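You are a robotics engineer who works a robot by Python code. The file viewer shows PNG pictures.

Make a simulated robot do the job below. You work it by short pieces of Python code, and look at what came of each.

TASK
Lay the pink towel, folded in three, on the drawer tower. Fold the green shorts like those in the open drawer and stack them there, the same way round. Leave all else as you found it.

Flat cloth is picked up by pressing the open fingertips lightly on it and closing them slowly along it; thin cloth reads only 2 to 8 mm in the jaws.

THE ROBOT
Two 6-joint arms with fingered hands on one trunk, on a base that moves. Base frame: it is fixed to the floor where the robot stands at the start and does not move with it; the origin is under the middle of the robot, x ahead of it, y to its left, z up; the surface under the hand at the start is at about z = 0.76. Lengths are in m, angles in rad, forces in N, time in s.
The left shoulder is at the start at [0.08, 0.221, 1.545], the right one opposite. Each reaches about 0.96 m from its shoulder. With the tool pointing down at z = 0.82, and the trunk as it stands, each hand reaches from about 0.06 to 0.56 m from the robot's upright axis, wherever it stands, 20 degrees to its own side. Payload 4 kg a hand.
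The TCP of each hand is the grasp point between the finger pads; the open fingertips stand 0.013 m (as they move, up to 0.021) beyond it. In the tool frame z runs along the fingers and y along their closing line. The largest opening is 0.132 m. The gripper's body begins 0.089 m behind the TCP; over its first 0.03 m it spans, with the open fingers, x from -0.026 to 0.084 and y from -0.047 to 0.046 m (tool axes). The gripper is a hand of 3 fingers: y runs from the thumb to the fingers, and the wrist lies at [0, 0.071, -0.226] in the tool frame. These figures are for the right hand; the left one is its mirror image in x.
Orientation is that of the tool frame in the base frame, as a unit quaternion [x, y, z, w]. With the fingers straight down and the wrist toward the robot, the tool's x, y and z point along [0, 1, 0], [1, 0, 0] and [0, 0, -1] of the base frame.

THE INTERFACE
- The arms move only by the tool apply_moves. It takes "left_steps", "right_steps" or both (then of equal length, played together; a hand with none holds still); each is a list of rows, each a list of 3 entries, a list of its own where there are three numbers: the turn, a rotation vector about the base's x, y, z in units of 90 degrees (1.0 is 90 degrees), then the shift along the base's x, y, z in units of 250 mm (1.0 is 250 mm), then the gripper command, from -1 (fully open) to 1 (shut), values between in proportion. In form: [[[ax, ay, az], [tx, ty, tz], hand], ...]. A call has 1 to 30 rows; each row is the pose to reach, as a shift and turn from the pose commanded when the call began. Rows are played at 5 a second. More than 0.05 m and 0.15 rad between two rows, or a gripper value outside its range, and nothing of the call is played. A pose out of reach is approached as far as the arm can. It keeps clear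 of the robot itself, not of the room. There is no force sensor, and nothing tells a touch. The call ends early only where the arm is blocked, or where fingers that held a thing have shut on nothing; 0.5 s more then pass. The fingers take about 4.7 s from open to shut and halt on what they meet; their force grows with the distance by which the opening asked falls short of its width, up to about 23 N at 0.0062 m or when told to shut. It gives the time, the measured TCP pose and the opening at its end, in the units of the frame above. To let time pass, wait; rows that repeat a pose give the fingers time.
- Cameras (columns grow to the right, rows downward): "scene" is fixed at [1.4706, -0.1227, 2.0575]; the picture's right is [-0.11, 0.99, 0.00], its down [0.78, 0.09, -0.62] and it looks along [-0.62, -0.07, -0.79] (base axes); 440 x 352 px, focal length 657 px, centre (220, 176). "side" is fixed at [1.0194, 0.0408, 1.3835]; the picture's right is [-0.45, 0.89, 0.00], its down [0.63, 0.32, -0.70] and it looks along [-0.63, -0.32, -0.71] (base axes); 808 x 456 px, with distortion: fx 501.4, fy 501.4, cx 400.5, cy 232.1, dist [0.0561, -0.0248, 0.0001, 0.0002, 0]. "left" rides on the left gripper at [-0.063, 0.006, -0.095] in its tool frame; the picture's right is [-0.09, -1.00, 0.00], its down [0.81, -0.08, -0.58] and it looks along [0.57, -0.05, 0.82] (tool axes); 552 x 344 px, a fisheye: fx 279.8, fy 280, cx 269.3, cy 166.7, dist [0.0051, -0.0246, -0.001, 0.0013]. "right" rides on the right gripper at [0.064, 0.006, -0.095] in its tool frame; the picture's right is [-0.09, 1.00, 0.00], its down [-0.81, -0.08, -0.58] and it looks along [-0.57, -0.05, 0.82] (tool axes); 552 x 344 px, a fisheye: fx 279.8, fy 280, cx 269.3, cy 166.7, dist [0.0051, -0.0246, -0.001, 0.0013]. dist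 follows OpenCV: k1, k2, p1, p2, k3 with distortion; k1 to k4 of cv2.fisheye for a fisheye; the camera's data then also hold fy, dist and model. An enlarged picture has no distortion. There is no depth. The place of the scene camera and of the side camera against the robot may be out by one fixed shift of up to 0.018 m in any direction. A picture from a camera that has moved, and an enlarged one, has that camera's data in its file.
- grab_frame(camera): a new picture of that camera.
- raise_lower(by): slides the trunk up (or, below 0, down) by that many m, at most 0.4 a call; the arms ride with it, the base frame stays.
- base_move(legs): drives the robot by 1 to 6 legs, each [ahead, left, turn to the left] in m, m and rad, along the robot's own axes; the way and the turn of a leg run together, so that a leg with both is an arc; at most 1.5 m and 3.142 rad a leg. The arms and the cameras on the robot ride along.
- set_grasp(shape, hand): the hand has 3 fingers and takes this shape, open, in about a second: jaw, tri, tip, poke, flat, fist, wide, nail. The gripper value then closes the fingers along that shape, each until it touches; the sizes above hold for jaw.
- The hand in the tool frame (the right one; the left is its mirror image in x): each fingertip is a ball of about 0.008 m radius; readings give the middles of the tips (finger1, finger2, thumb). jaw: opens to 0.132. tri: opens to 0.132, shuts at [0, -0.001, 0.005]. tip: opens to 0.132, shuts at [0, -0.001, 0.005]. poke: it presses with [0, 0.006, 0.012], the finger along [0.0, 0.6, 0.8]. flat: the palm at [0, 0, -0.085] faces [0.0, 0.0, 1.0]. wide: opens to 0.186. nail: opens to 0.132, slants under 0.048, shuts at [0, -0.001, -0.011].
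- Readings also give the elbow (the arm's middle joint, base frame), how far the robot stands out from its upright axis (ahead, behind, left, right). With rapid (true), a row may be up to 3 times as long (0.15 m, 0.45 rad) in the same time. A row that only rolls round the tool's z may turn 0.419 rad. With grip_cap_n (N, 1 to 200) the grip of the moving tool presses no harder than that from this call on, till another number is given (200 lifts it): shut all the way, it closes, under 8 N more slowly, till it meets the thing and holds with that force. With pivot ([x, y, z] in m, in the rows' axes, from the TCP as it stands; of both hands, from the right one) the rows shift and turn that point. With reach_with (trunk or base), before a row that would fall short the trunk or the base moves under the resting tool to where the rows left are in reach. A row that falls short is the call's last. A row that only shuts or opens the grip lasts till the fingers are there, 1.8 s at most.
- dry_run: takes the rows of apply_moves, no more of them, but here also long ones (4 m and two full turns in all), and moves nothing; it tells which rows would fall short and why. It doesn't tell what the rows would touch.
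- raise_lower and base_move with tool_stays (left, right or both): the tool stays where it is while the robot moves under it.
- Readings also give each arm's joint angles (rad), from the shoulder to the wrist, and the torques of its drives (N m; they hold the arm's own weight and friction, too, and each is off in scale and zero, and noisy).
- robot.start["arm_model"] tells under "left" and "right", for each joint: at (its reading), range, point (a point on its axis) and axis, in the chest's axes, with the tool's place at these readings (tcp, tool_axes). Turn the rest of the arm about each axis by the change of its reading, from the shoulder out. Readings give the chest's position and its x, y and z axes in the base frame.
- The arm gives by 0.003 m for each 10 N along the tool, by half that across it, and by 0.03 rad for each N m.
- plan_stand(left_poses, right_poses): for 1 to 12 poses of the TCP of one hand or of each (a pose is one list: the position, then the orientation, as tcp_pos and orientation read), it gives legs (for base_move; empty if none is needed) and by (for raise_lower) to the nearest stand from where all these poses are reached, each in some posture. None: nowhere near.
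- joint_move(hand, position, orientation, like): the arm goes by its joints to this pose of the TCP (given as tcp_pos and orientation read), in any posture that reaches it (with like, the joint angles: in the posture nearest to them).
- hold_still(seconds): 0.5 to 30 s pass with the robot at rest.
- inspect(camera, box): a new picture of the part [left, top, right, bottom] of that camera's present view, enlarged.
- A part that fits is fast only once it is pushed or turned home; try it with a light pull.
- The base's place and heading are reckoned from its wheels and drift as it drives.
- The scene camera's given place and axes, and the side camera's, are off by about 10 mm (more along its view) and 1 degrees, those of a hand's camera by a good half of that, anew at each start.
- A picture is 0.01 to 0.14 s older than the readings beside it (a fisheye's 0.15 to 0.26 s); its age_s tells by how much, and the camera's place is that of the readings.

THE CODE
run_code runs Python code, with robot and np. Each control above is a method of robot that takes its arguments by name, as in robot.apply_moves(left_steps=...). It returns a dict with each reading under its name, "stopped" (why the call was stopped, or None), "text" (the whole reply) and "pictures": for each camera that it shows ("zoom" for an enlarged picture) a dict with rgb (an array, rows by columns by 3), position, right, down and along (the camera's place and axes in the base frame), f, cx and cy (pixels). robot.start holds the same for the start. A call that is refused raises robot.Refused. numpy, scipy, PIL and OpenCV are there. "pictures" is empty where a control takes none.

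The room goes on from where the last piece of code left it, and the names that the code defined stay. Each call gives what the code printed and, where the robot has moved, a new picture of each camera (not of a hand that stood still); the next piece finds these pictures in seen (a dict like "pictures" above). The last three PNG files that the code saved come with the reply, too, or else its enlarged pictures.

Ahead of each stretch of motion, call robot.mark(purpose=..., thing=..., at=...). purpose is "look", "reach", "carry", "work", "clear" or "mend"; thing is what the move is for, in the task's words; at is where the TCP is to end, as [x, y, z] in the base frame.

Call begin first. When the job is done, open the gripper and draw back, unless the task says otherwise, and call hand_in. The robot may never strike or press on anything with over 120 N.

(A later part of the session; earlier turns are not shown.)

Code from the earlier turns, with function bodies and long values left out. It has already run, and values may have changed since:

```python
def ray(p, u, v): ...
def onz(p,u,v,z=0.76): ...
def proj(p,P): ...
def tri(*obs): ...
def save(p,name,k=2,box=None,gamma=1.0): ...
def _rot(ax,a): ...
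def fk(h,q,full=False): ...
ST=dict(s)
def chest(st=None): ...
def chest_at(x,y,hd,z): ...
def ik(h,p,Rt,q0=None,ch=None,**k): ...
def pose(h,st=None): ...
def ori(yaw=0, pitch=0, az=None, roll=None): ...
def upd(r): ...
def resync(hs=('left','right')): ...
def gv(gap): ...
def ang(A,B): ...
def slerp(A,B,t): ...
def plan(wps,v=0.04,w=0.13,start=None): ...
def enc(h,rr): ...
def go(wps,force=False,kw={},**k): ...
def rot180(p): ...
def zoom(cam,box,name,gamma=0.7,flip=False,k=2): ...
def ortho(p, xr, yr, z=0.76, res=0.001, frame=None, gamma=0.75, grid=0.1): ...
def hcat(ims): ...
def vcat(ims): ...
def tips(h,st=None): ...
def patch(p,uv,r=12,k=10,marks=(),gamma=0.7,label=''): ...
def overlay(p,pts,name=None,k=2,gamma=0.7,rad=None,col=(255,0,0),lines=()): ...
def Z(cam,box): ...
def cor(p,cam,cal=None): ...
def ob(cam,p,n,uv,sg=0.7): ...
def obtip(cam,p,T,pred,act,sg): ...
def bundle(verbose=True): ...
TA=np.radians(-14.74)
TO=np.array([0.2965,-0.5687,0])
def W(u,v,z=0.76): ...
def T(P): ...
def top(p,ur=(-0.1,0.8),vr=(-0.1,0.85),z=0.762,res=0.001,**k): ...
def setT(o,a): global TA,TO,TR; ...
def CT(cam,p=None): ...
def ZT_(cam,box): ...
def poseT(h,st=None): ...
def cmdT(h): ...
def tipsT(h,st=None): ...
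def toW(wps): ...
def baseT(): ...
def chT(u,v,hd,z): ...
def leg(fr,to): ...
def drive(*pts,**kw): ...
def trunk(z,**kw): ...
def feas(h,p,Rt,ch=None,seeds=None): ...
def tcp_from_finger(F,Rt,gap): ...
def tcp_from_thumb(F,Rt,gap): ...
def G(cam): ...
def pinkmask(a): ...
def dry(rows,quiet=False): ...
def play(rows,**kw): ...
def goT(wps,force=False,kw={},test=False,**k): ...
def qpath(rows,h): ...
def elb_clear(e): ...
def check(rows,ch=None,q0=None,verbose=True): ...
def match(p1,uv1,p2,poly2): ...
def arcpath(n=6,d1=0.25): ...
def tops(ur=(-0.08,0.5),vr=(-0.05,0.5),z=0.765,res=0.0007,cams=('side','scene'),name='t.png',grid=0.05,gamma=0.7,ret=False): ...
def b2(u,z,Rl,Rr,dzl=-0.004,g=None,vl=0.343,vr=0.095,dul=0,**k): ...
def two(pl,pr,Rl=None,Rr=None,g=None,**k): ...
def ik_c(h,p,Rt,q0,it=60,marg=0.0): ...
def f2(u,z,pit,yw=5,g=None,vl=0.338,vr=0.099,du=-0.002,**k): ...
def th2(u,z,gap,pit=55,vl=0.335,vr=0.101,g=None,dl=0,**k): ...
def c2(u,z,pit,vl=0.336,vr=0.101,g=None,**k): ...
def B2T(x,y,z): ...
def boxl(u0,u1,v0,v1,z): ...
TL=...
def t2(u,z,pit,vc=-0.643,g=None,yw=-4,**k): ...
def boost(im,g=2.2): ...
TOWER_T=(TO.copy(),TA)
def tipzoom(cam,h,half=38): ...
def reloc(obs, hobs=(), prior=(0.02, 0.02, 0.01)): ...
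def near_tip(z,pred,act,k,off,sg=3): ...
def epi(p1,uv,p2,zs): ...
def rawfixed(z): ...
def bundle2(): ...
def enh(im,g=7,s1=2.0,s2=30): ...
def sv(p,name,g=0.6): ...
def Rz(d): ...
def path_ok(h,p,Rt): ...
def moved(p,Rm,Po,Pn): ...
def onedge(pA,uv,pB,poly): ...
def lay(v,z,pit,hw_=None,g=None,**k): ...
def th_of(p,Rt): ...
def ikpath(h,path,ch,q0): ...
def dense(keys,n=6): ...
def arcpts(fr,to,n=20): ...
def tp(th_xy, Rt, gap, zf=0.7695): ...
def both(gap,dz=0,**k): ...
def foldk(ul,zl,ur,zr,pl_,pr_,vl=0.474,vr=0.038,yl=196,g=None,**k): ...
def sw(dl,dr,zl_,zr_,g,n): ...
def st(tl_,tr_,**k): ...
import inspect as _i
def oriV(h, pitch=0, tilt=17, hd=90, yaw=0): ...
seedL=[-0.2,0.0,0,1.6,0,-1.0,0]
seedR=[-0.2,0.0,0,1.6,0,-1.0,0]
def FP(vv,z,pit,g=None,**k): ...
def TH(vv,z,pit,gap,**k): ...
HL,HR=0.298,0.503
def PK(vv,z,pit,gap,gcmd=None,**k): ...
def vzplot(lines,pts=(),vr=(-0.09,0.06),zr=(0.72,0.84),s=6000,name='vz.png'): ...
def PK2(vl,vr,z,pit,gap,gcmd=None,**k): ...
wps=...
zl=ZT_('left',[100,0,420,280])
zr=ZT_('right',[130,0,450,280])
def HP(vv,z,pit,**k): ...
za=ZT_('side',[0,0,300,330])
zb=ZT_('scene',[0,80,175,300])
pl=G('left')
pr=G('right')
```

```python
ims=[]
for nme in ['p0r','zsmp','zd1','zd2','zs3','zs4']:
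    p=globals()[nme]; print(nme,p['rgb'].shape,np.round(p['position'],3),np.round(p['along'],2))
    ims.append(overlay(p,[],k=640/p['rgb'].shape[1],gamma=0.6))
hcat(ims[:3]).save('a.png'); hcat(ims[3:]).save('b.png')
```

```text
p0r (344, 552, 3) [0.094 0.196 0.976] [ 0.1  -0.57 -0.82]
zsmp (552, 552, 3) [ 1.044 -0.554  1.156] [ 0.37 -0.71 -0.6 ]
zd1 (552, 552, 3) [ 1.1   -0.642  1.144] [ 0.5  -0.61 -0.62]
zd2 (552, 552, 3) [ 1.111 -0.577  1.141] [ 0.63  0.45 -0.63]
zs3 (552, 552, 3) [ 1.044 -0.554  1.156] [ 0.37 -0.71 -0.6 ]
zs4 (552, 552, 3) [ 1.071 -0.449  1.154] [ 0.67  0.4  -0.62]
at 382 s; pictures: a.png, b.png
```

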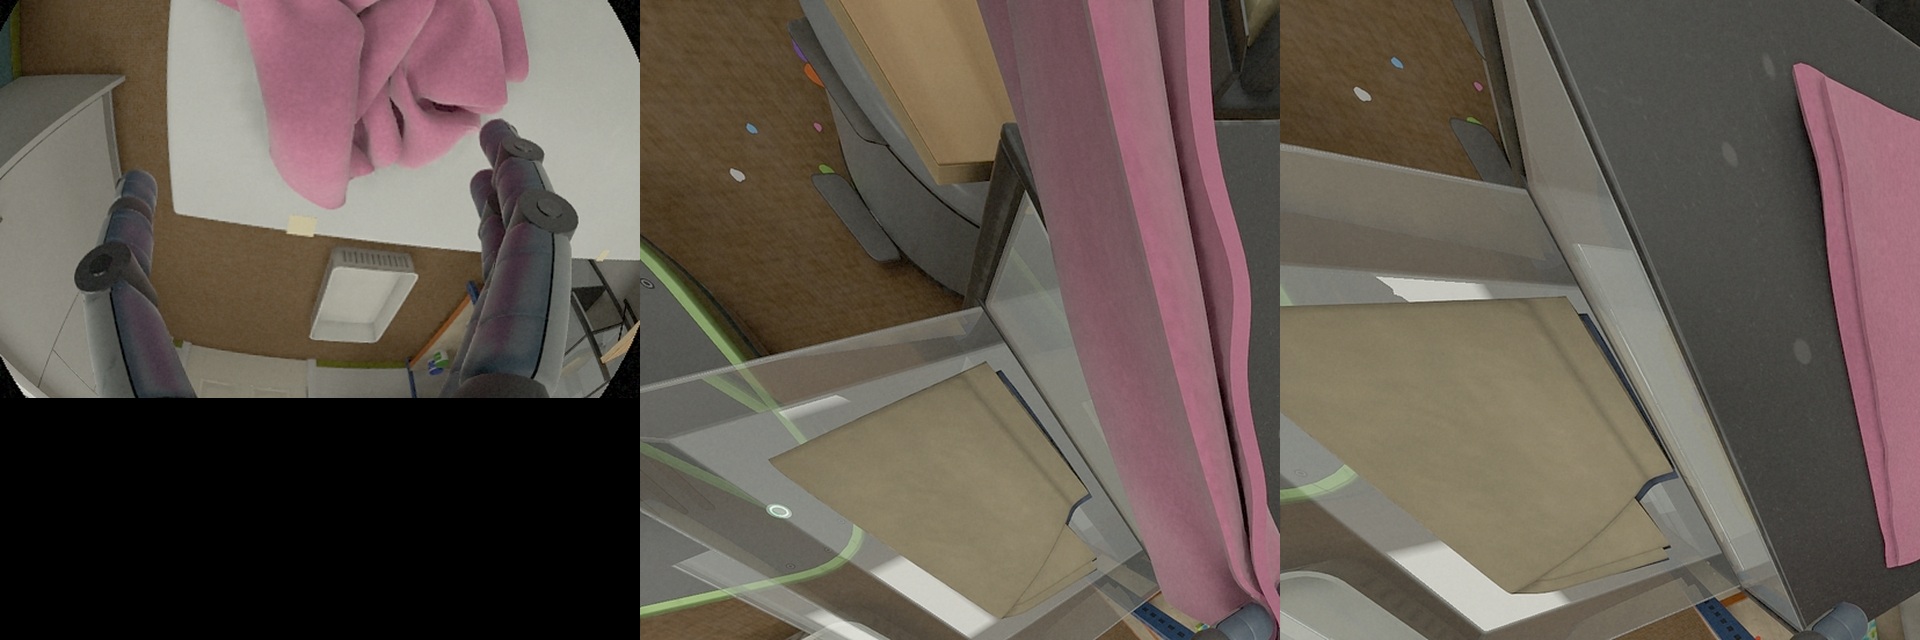

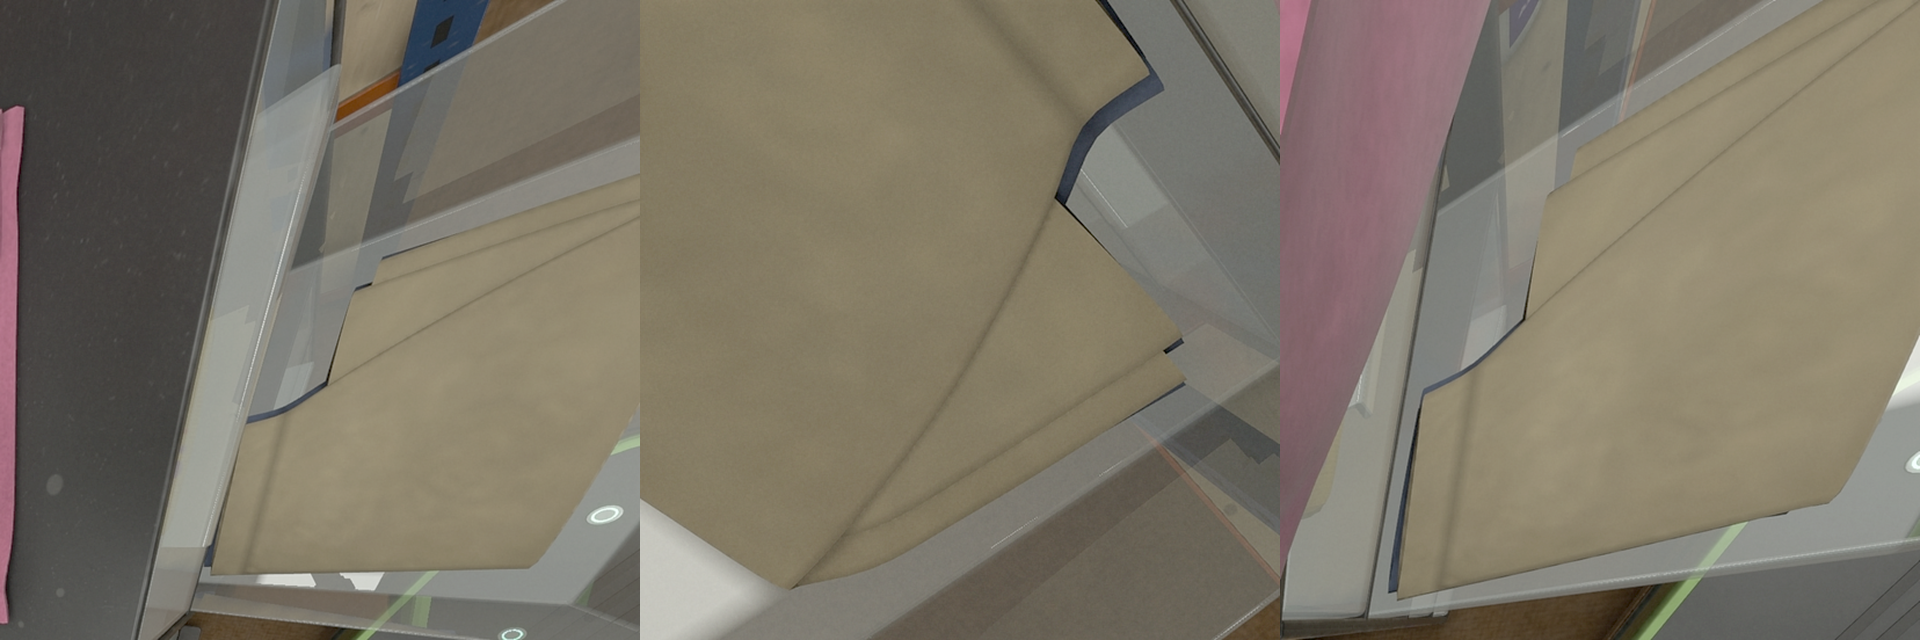

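```python
print('red base',onz(zr,(1262-828)/1.5,728/1.5,0.76), 'white thing',onz(pr,195,300,0.76),'dryer',onz(pr,248,262,0.77))
VL,VR=-0.529,-0.734
def lay_keys(h):
    vv=VL if h=='left' else VR
    K=[(1.07,0.76,50),(1.125,0.72,50),(1.13,0.69,48),(1.08,0.615,38),(1.02,0.55,22),(0.96,0.505,5),(0.955,0.56,3),(0.99,0.68,20)]
    return [((u,vv,z),oriV(h,p,3,0)) for u,z,p in K]
def elbowT(h,q,ch):
    c,Rc=ch; P=fk(h,q,True)[2]; return np.array([T(c+Rc@x) for x in P])
res=[]
for bu,bv,hd in [(0.72,-0.36,-15),(0.70,-0.36,-25),(0.70,-0.36,-35),(0.76,-0.37,-25),(0.76,-0.37,-35),(0.76,-0.37,-45),(0.66,-0.36,-25),(0.80,-0.37,-40)]:
    for cz in (1.18,1.23,1.27,1.31):
        ch=chT(bu,bv,hd,cz); o=[]
        for h,sd in (('left',seedL),('right',seedR)):
            r_=ikpath(h,dense(lay_keys(h),4),ch,sd); 
            E=[elbowT(h,feas(h,p,Rt,ch,[sd])[2],ch)[2] for p,Rt in lay_keys(h)]
            E=np.array(E)
            o.append((r_[0],r_[1],r_[2],r_[3],'elb v',E[:,1].min().round(2),E[:,1].max().round(2),'z',E[:,2].min().round(2)))
        print(bu,bv,hd,cz,[tuple(float(x) if not isinstance(x,str) else x for x in a) for a in o])
```

```text
red base [0.8094 0.1684 0.76  ] white thing [0.9803 0.054  0.76  ] dryer [0.9888 0.217  0.77  ]
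0.72 -0.36 -15 1.18 [(2.0, 0.0, 0.166, 0.11, 'elb v', -0.21, -0.2, 'z', 0.8), (9.0, 0.0, 0.074, 0.12, 'elb v', -0.58, -0.53, 'z', 0.8)]
0.72 -0.36 -15 1.23 [(0.0, 0.09, 0.165, 0.12, 'elb v', -0.22, -0.2, 'z', 0.85), (5.0, 0.0, 0.09, 0.13, 'elb v', -0.59, -0.55, 'z', 0.85)]
0.72 -0.36 -15 1.27 [(0.0, 0.2, 0.165, 0.14, 'elb v', -0.24, -0.19, 'z', 0.89), (1.0, 0.0, 0.084, 0.14, 'elb v', -0.59, -0.54, 'z', 0.89)]
0.72 -0.36 -15 1.31 [(0.0, 0.31, 0.165, 0.17, 'elb v', -0.27, -0.18, 'z', 0.93), (0.0, 0.08, 0.081, 0.16, 'elb v', -0.61, -0.54, 'z', 0.93)]
0.7 -0.36 -25 1.18 [(2.0, 0.0, 0.168, 0.11, 'elb v', -0.22, -0.2, 'z', 0.8), (10.0, 0.0, 0.126, 0.13, 'elb v', -0.61, -0.57, 'z', 0.8)]
0.7 -0.36 -25 1.23 [(0.0, 0.09, 0.167, 0.12, 'elb v', -0.22, -0.2, 'z', 0.85), (6.0, 0.0, 0.139, 0.14, 'elb v', -0.61, -0.58, 'z', 0.85)]
0.7 -0.36 -25 1.27 [(0.0, 0.2, 0.167, 0.14, 'elb v', -0.24, -0.19, 'z', 0.89), (3.0, 0.0, 0.137, 0.15, 'elb v', -0.62, -0.58, 'z', 0.89)]
0.7 -0.36 -25 1.31 [(0.0, 0.31, 0.167, 0.16, 'elb v', -0.26, -0.18, 'z', 0.93), (0.0, 0.05, 0.133, 0.18, 'elb v', -0.63, -0.57, 'z', 0.93)]
0.7 -0.36 -35 1.18 [(3.0, 0.0, 0.16, 0.11, 'elb v', -0.21, -0.2, 'z', 0.8), (9.0, 0.0, 0.16, 0.14, 'elb v', -0.61, -0.58, 'z', 0.8)]
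0.7 -0.36 -35 1.23 [(0.0, 0.09, 0.16, 0.12, 'elb v', -0.22, -0.19, 'z', 0.85), (6.0, 0.0, 0.171, 0.15, 'elb v', -0.62, -0.59, 'z', 0.85)]
0.7 -0.36 -35 1.27 [(0.0, 0.21, 0.16, 0.13, 'elb v', -0.23, -0.18, 'z', 0.89), (3.0, 0.0, 0.168, 0.16, 'elb v', -0.63, -0.59, 'z', 0.89)]
0.7 -0.36 -35 1.31 [(0.0, 0.33, 0.16, 0.15, 'elb v', -0.26, -0.18, 'z', 0.93), (0.0, 0.05, 0.164, 0.2, 'elb v', -0.64, -0.59, 'z', 0.93)]
0.76 -0.37 -25 1.18 [(2.0, 0.0, 0.167, 0.1, 'elb v', -0.2, -0.18, 'z', 0.8), (9.0, 0.0, 0.087, 0.12, 'elb v', -0.59, -0.54, 'z', 0.8)]
0.76 -0.37 -25 1.23 [(0.0, 0.07, 0.167, 0.12, 'elb v', -0.21, -0.18, 'z', 0.85), (6.0, 0.0, 0.098, 0.13, 'elb v', -0.59, -0.55, 'z', 0.85)]
0.76 -0.37 -25 1.27 [(0.0, 0.19, 0.167, 0.13, 'elb v', -0.22, -0.18, 'z', 0.89), (2.0, 0.0, 0.092, 0.14, 'elb v', -0.6, -0.55, 'z', 0.89)]
0.76 -0.37 -25 1.31 [(0.0, 0.3, 0.167, 0.15, 'elb v', -0.25, -0.17, 'z', 0.93), (0.0, 0.07, 0.09, 0.16, 'elb v', -0.62, -0.55, 'z', 0.93)]
0.76 -0.37 -35 1.18 [(2.0, 0.0, 0.166, 0.1, 'elb v', -0.2, -0.18, 'z', 0.8), (9.0, 0.0, 0.122, 0.13, 'elb v', -0.6, -0.56, 'z', 0.8)]
0.76 -0.37 -35 1.23 [(0.0, 0.06, 0.165, 0.11, 'elb v', -0.2, -0.18, 'z', 0.85), (6.0, 0.0, 0.132, 0.14, 'elb v', -0.61, -0.57, 'z', 0.85)]
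0.76 -0.37 -35 1.27 [(0.0, 0.18, 0.165, 0.13, 'elb v', -0.22, -0.17, 'z', 0.89), (3.0, 0.0, 0.129, 0.15, 'elb v', -0.61, -0.57, 'z', 0.89)]
0.76 -0.37 -35 1.31 [(0.0, 0.3, 0.165, 0.14, 'elb v', -0.24, -0.17, 'z', 0.93), (0.0, 0.05, 0.126, 0.17, 'elb v', -0.63, -0.56, 'z', 0.93)]
0.76 -0.37 -45 1.18 [(2.0, 0.0, 0.166, 0.1, 'elb v', -0.19, -0.17, 'z', 0.81), (9.0, 0.0, 0.15, 0.14, 'elb v', -0.6, -0.57, 'z', 0.8)]
0.76 -0.37 -45 1.23 [(0.0, 0.06, 0.163, 0.11, 'elb v', -0.2, -0.18, 'z', 0.86), (6.0, 0.0, 0.159, 0.14, 'elb v', -0.61, -0.58, 'z', 0.85)]
0.76 -0.37 -45 1.27 [(0.0, 0.19, 0.161, 0.12, 'elb v', -0.22, -0.17, 'z', 0.9), (3.0, 0.0, 0.157, 0.16, 'elb v', -0.62, -0.58, 'z', 0.89)]
0.76 -0.37 -45 1.31 [(0.0, 0.3, 0.161, 0.14, 'elb v', -0.24, -0.17, 'z', 0.93), (0.0, 0.05, 0.154, 0.19, 'elb v', -0.63, -0.57, 'z', 0.93)]
0.66 -0.36 -25 1.18 [(3.0, 0.0, 0.172, 0.11, 'elb v', -0.23, -0.21, 'z', 0.8), (9.0, 0.0, 0.156, 0.14, 'elb v', -0.62, -0.59, 'z', 0.8)]
0.66 -0.36 -25 1.23 [(0.0, 0.05, 0.17, 0.13, 'elb v', -0.24, -0.21, 'z', 0.85), (6.0, 0.0, 0.169, 0.15, 'elb v', -0.62, -0.59, 'z', 0.85)]
0.66 -0.36 -25 1.27 [(0.0, 0.16, 0.168, 0.14, 'elb v', -0.25, -0.2, 'z', 0.89), (3.0, 0.0, 0.166, 0.16, 'elb v', -0.63, -0.59, 'z', 0.89)]
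0.66 -0.36 -25 1.31 [(0.0, 0.27, 0.167, 0.17, 'elb v', -0.28, -0.19, 'z', 0.93), (0.0, 0.05, 0.161, 0.19, 'elb v', -0.65, -0.59, 'z', 0.93)]
0.8 -0.37 -40 1.18 [(3.0, 0.0, 0.176, 0.1, 'elb v', -0.19, -0.17, 'z', 0.81), (9.0, 0.0, 0.119, 0.12, 'elb v', -0.59, -0.54, 'z', 0.8)]
0.8 -0.37 -40 1.23 [(0.0, 0.03, 0.173, 0.11, 'elb v', -0.2, -0.17, 'z', 0.86), (6.0, 0.0, 0.127, 0.13, 'elb v', -0.59, -0.56, 'z', 0.85)]
0.8 -0.37 -40 1.27 [(0.0, 0.15, 0.169, 0.12, 'elb v', -0.21, -0.17, 'z', 0.89), (2.0, 0.0, 0.123, 0.14, 'elb v', -0.6, -0.55, 'z', 0.89)]
0.8 -0.37 -40 1.31 [(0.0, 0.27, 0.167, 0.14, 'elb v', -0.24, -0.17, 'z', 0.93), (0.0, 0.07, 0.121, 0.16, 'elb v', -0.61, -0.55, 'z', 0.93)]
at 382 s; pictures: none, as the robot has not moved
```

```python
b=baseT(); route=[(0.51,-0.335,55),(0.73,-0.365,-25)]
cl=[(0.375,0.13),(0.345,-0.04),(0.32,-0.165),(0.32,0.15)]
bot=[(0.64,0.165),(0.69,0.175),(0.81,0.19),(0.98,0.08)]
cur=b; A=[]
for p in route: A.append(arcpts(cur,p)); cur=np.array(p,float)
A=np.vstack(A); md=9; mb=9
for x,y,hd in A:
    for c in cl:
        P=np.array([x,y])+Rz(hd)[:2,:2]@np.array(c); md=min(md,min(np.hypot(*(P-np.array(q))) for q in bot))
    mb=min(mb,np.hypot(max(0.335-x,0,x-0.705),y+0.70))
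print('cloth-bottle',md,'basket',mb)
if md>0.09 and mb>0.33:
    r=drive(*route)
    pl=G('left');pr=G('right')
    hcat([overlay(pl,[],k=1.75,gamma=0.6,lines=TL),overlay(pr,[],k=1.75,gamma=0.6,lines=TL)]).save('h.png')
```

```text
cloth-bottle 0.11772531924082966 basket 0.33593154064481645
base [  0.7286  -0.3594 -26.4506] stopped None t 387.5
at 388 s; pictures: scene, right, left, side, h.png
```

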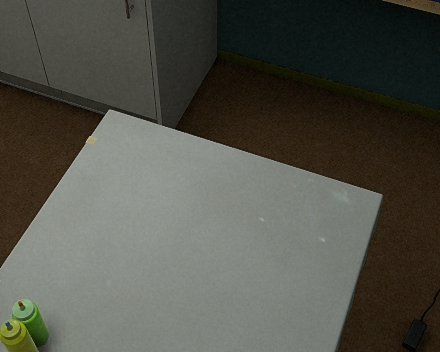

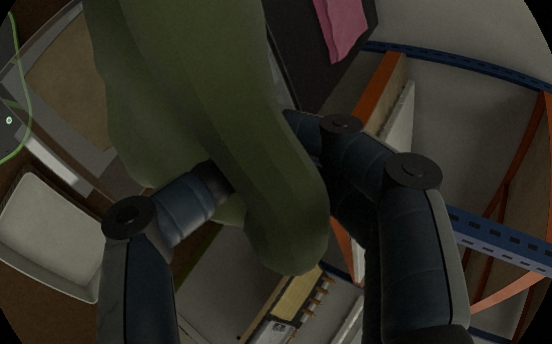

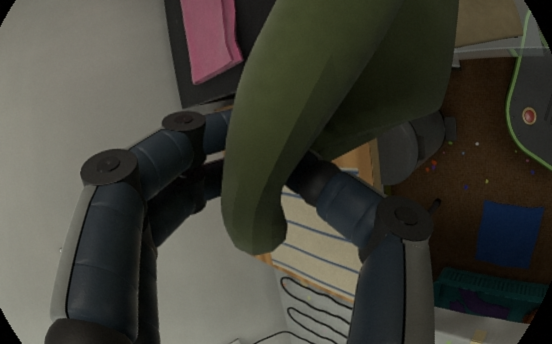

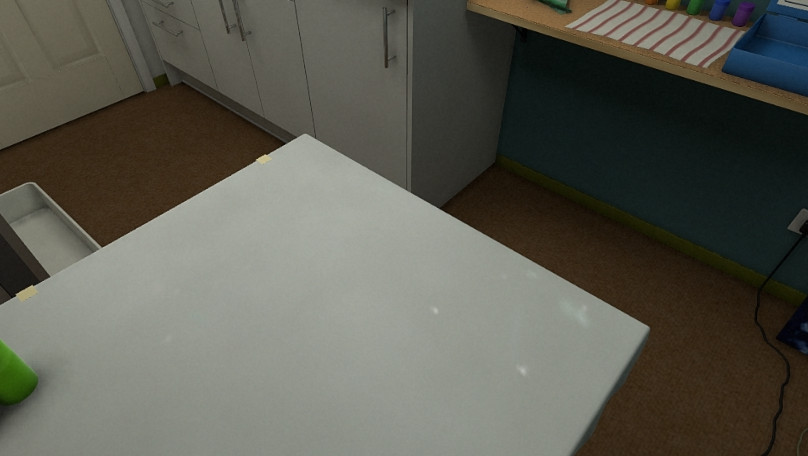

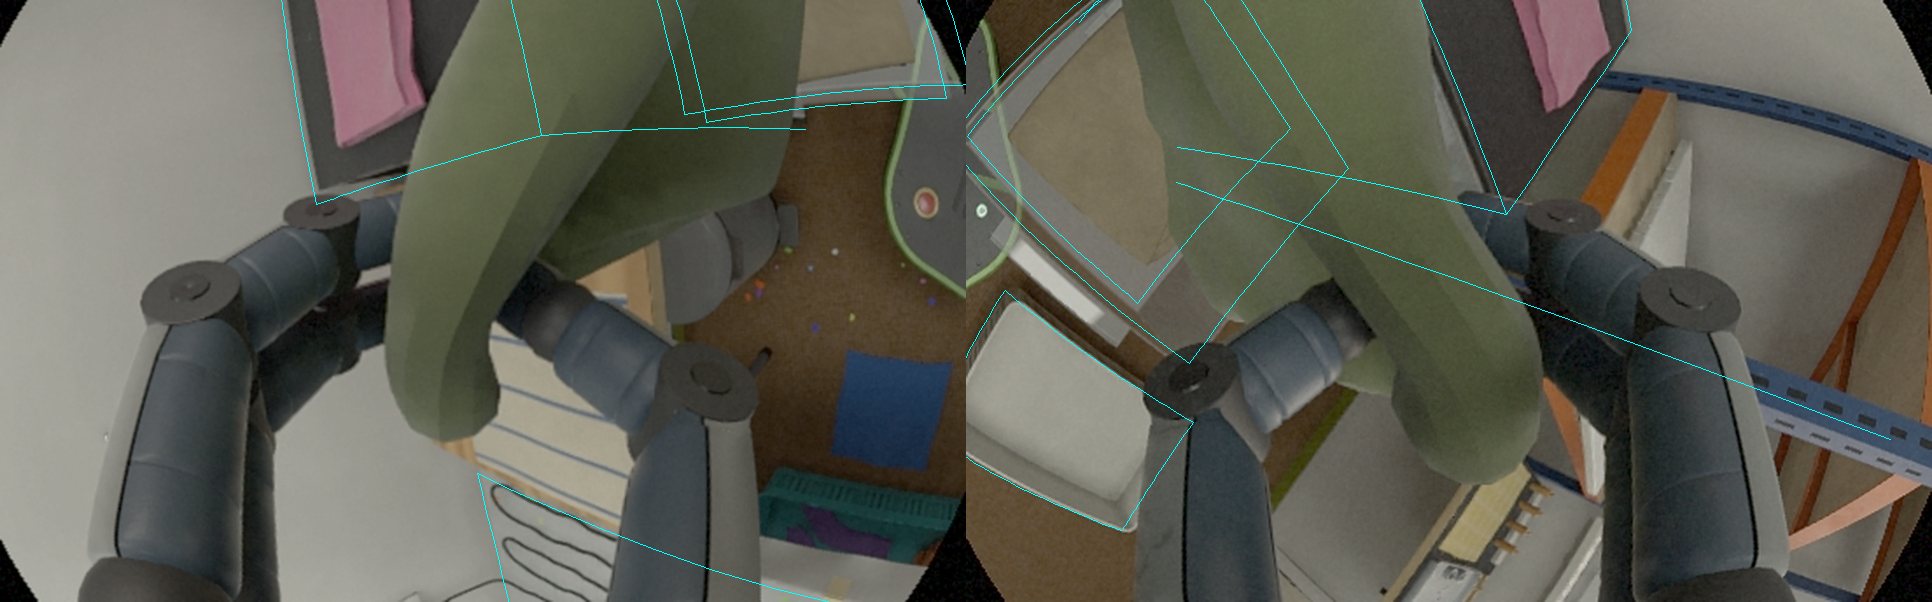

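```python
zr=ZT_('right',[0,0,170,230]); zl=ZT_('left',[400,0,552,110])
hcat([overlay(zl,[],k=1.7,gamma=0.6,lines=TL),overlay(zr,[],k=1.7,gamma=0.6,lines=TL)]).save('z.png')
hcat([ortho(zl,(0.8,1.25),(-0.86,-0.42),0.65,0.0007,grid=0.05,gamma=0.6),ortho(zr,(0.8,1.25),(-0.86,-0.42),0.65,0.0007,grid=0.05,gamma=0.6)]).save('o.png')
hcat([ortho(zl,(0.8,1.25),(-0.86,-0.42),0.47,0.0007,grid=0.05,gamma=0.6),ortho(zr,(0.8,1.25),(-0.86,-0.42),0.47,0.0007,grid=0.05,gamma=0.6)]).save('o2.png')
print(poseT('left')[0],poseT('right')[0],zl['position'],zr['position'])
```

```text
[ 1.0607 -0.4014  1.0555] [ 0.9667 -0.5842  1.0549] [ 0.9661 -0.4193  1.1209] [ 0.9255 -0.4999  1.1234]
at 389 s; pictures: z.png, o.png, o2.png
```

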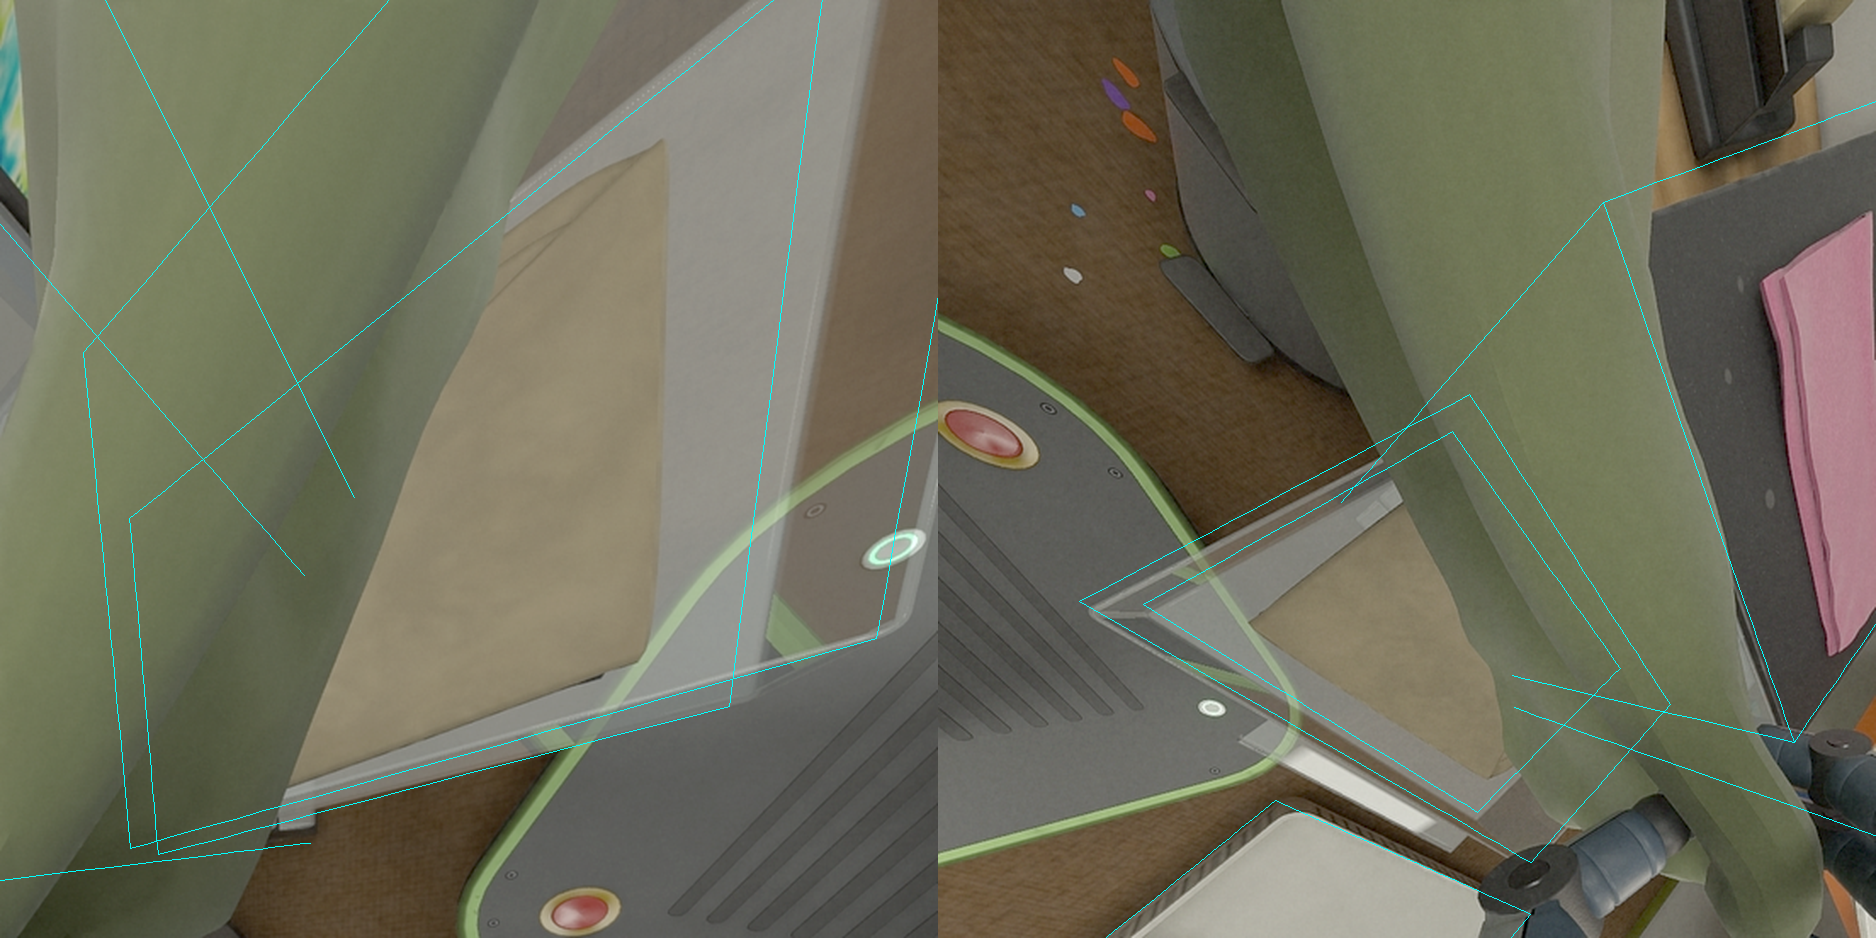

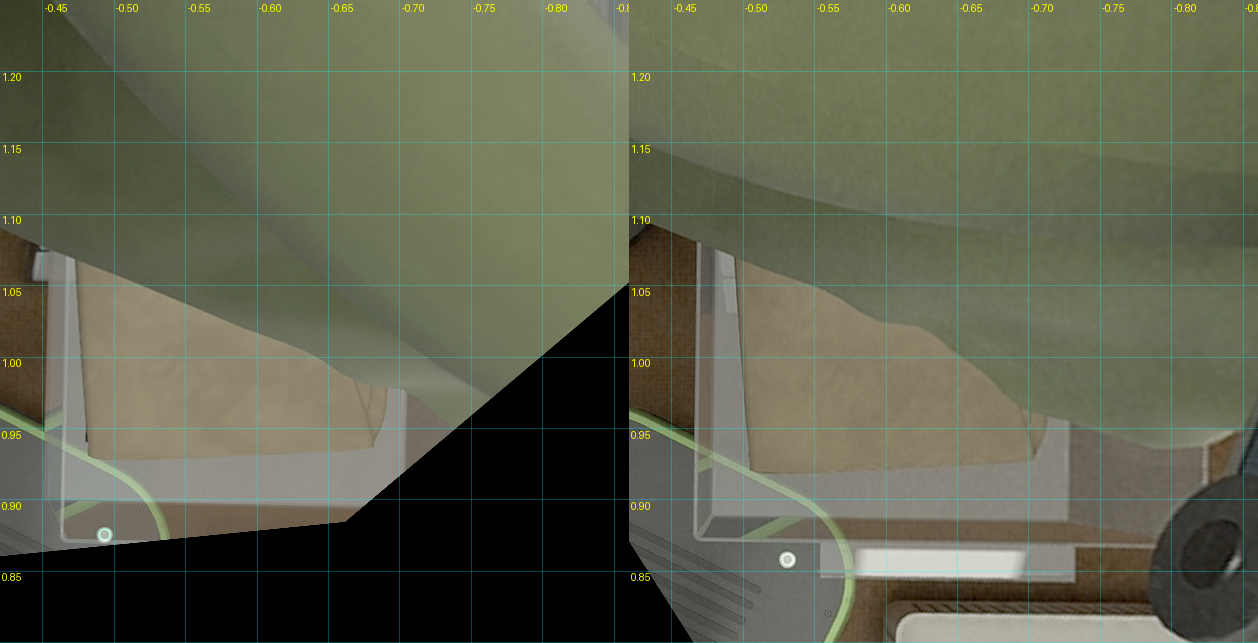

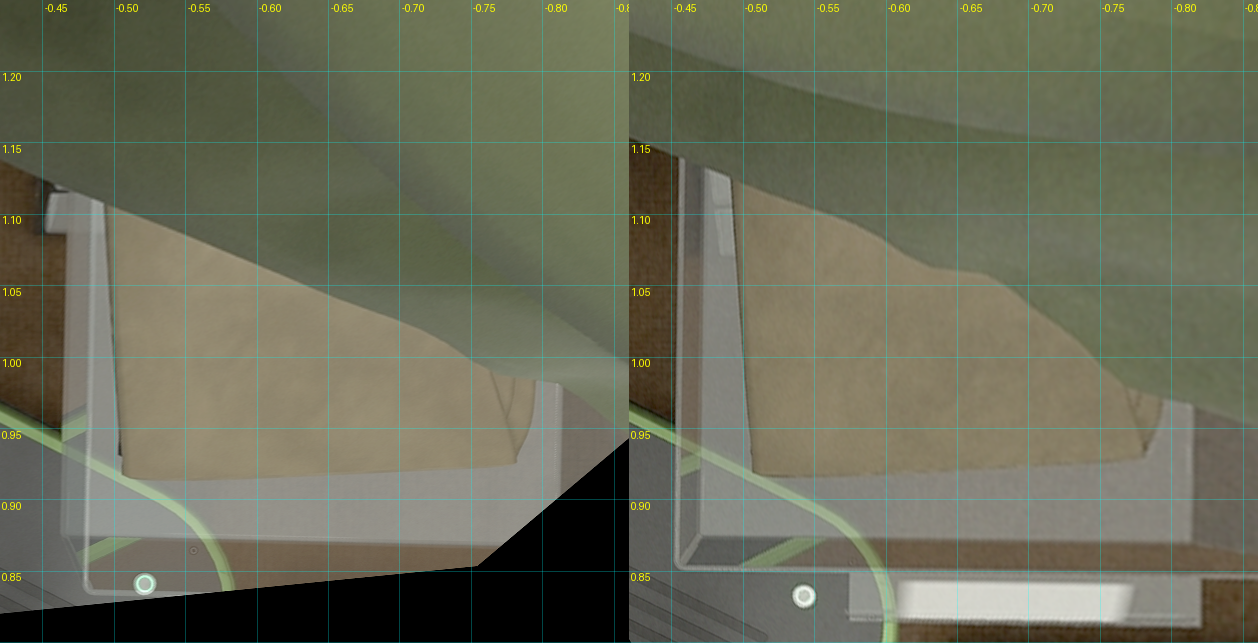

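```python
za=ZT_('side',[0,150,300,400]); zb=ZT_('scene',[0,150,175,330])
Rr_=oriV('right',7,15); pr_=np.array([0.4375,0.1791,0.7942])
for a,b_ in [((168,246),(1221,340)),((221,292),(1250,358)),((246,275),(1263,330)),((393,112),(1338,168)),((108,270),None)]:
    if b_ is None: continue
    X,e=tri((za,a[0]/1.3,a[1]/1.3),(zb,(b_[0]-1050)/1.7,b_[1]/1.7)); print(X.round(3),e,(Rr_.T@(X-pr_)).round(3))
import glob,os
print(os.getcwd(), sorted(glob.glob('*.png'))[-5:], len(glob.glob('*.png')))
```

```text
[0.517 0.161 0.914] [0.002, 0.002] [-0.045 -0.004 -0.138]
[0.507 0.168 0.878] [0.0006, 0.0006] [-0.046 -0.001 -0.099]
[0.491 0.168 0.882] [0.003, 0.003] [-0.029  0.    -0.099]
[0.386 0.173 0.931] [0.001, 0.001] [ 0.085  0.011 -0.119]
/workdir/runs/start0 ['vz.png', 'z.png', 'z1.png', 'z2.png', 'z3.png'] 35
at 389 s; pictures: 695_zoom.png, 696_zoom.png
```

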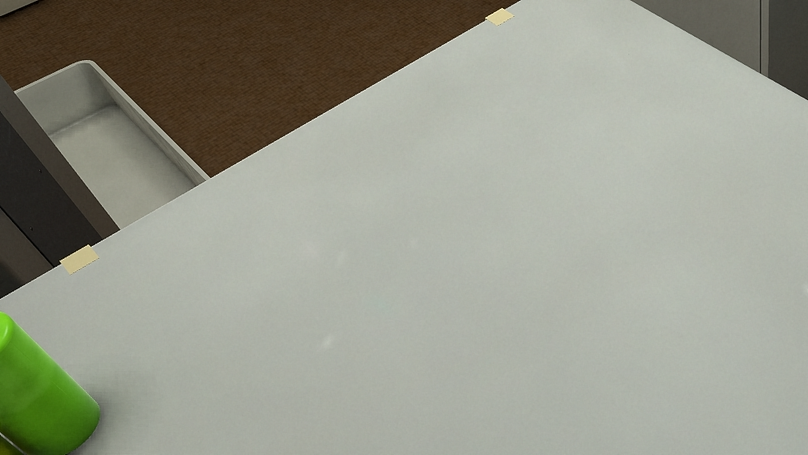

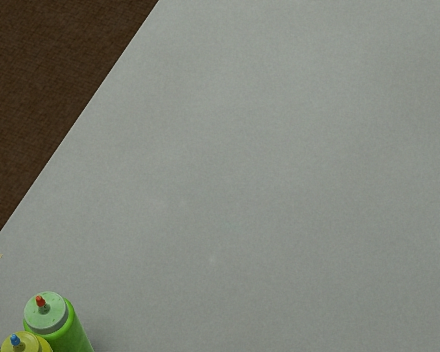

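```python
YAW=2.5; HALF=0.1029
def DP(u,z,pit,g=None,yaw=YAW,dv=0.0,**k):
    # centre line of the pile: through (0.97,-0.638), direction YAW
    c=np.array([u,-0.638+(u-0.97)*np.tan(np.radians(YAW))+dv,z]); e=Rz(yaw)@np.array([0,HALF,0])
    return two(c+e,c-e,oriV('left',pit,1.5,yaw),oriV('right',pit,1.5,yaw),g,**k)
c0=(cmdT('left')[0]+cmdT('right')[0])/2; print(c0,np.linalg.norm(cmdT('left')[0]-cmdT('right')[0]))
e=Rz(-12)@np.array([0,HALF,0]); cm=np.array([1.035,-0.565,1.02])
wps=[two(cm+e,cm-e,oriV('left',50,2,-12),oriV('right',50,2,-12),v=0.024),DP(1.05,0.975,50,dv=0.012,v=0.024),DP(1.052,0.96,50,dv=0.004,v=0.01)]
r=goT(wps)
pl=G('left');pr=G('right')
hcat([overlay(pl,[],k=1.75,gamma=0.6,lines=TL),overlay(pr,[],k=1.75,gamma=0.6,lines=TL)]).save('h.png')
```

```text
[ 1.0137 -0.4928  1.0552] 0.20563321716104138
left 11 rows; bad [] 0 maxjump 0.1 margin 0.2 elbow 0.169 q [-1.04 -0.14  0.    1.77 -0.17 -1.62  1.52]
right 11 rows; bad [] 0 maxjump 0.21 margin 0.2 elbow 0.101 q [ 0.12 -0.29  0.    1.9   0.12 -1.49 -0.65]
left [ 1.0485 -0.5289  0.9597] err [ 0.001  -0.0013 -0.0003] 0.005 gap 0.0172 t 392.7 tips(tool) [[-0.0119, 0.0096, 0.0029], [0.0118, 0.0111, 0.0026], [-0.0003, -0.0109, 0.0012]]
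right [ 1.0575 -0.7344  0.9595] err [ 0.001  -0.0011 -0.0005] 0.007 gap 0.0119 t 392.7 tips(tool) [[0.0121, 0.0108, 0.0042], [-0.0123, 0.0095, 0.0036], [0.0, -0.0103, 0.0011]]
at 393 s; pictures: scene, right, left, side, h.png
```

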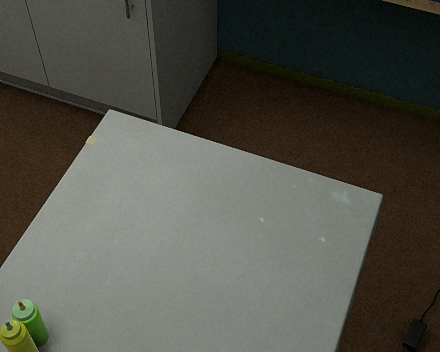

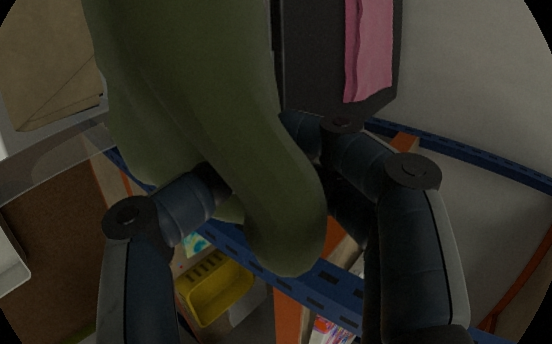

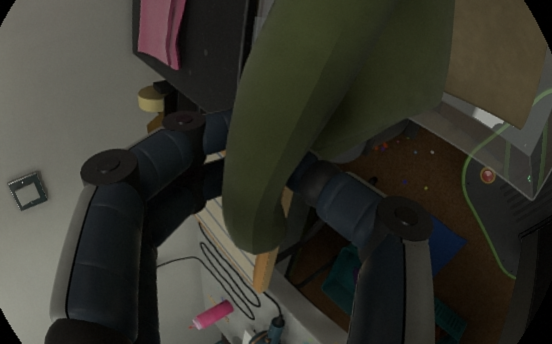

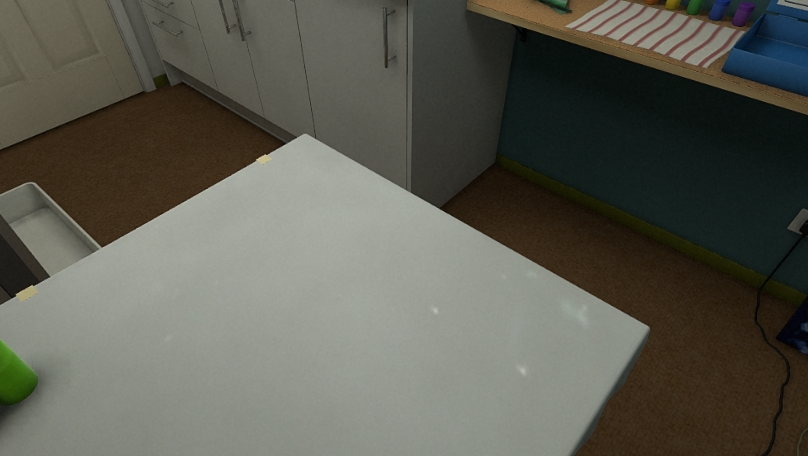

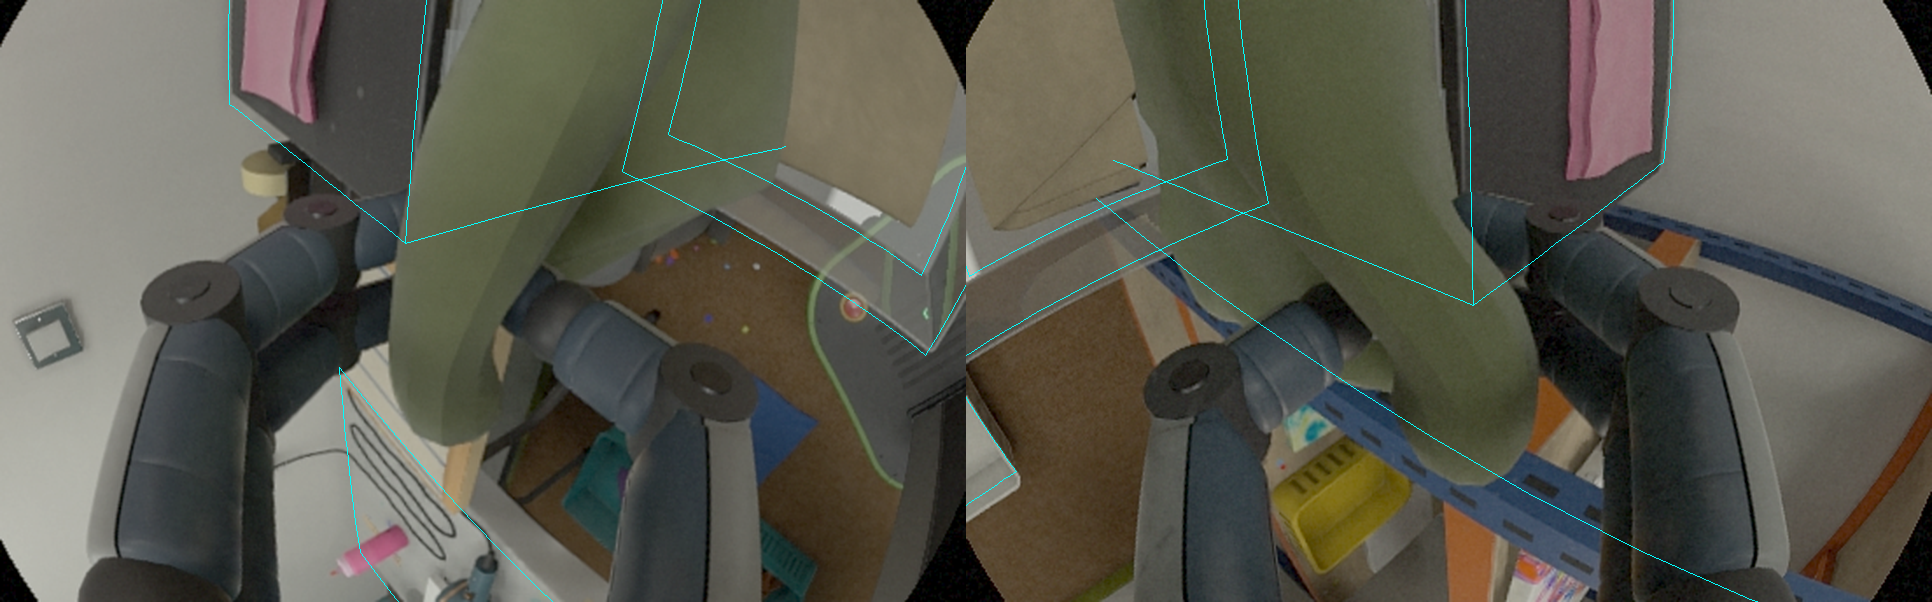

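```python
zl=ZT_('left',[200,0,330,110]); zr=ZT_('right',[220,0,350,120]); zr2=ZT_('right',[60,60,280,260]); zl2=ZT_('left',[290,40,480,190])
hcat([overlay(zl,[],k=1.5,gamma=0.55,lines=TL),overlay(zr,[],k=1.5,gamma=0.55,lines=TL)]).save('z.png')
hcat([overlay(zl2,[],k=1.5,gamma=0.5,lines=TL),overlay(zr2,[],k=1.5,gamma=0.5,lines=TL)]).save('z2.png')
for nm,p,uv in [('hem outer',pr,(140,184)),('side bump',pr,(218,220)),('hem inner',pl,(436,104)),('left side',pl,(335,160))]:
    print(nm,[onz(p,*uv,zz).round(3) for zz in (0.78,0.81,0.85,0.89)])
print('top edge',onz(pl,245,30,0.877),onz(pl,240,70,0.877),onz(pr,(1459-966)/1.75,50/1.75,0.877),onz(pr,(1461-966)/1.75,170/1.75,0.877))
```

```text
hem outer [array([ 1.056, -0.825,  0.78 ]), array([ 1.047, -0.807,  0.81 ]), array([ 1.035, -0.783,  0.85 ]), array([ 1.023, -0.759,  0.89 ])]
side bump [array([ 1.143, -0.934,  0.78 ]), array([ 1.124, -0.903,  0.81 ]), array([ 1.098, -0.861,  0.85 ]), array([ 1.072, -0.82 ,  0.89 ])]
hem inner [array([ 1.028, -0.536,  0.78 ]), array([ 1.022, -0.543,  0.81 ]), array([ 1.013, -0.553,  0.85 ]), array([ 1.004, -0.562,  0.89 ])]
left side [array([ 1.112, -0.428,  0.78 ]), array([ 1.095, -0.448,  0.81 ]), array([ 1.073, -0.475,  0.85 ]), array([ 1.05 , -0.502,  0.89 ])]
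top edge [ 1.1736 -0.5598  0.877 ] [ 1.1752 -0.5223  0.877 ] [ 1.1735 -0.6911  0.877 ] [ 1.1716 -0.7528  0.877 ]
at 394 s; pictures: z.png, z2.png
```

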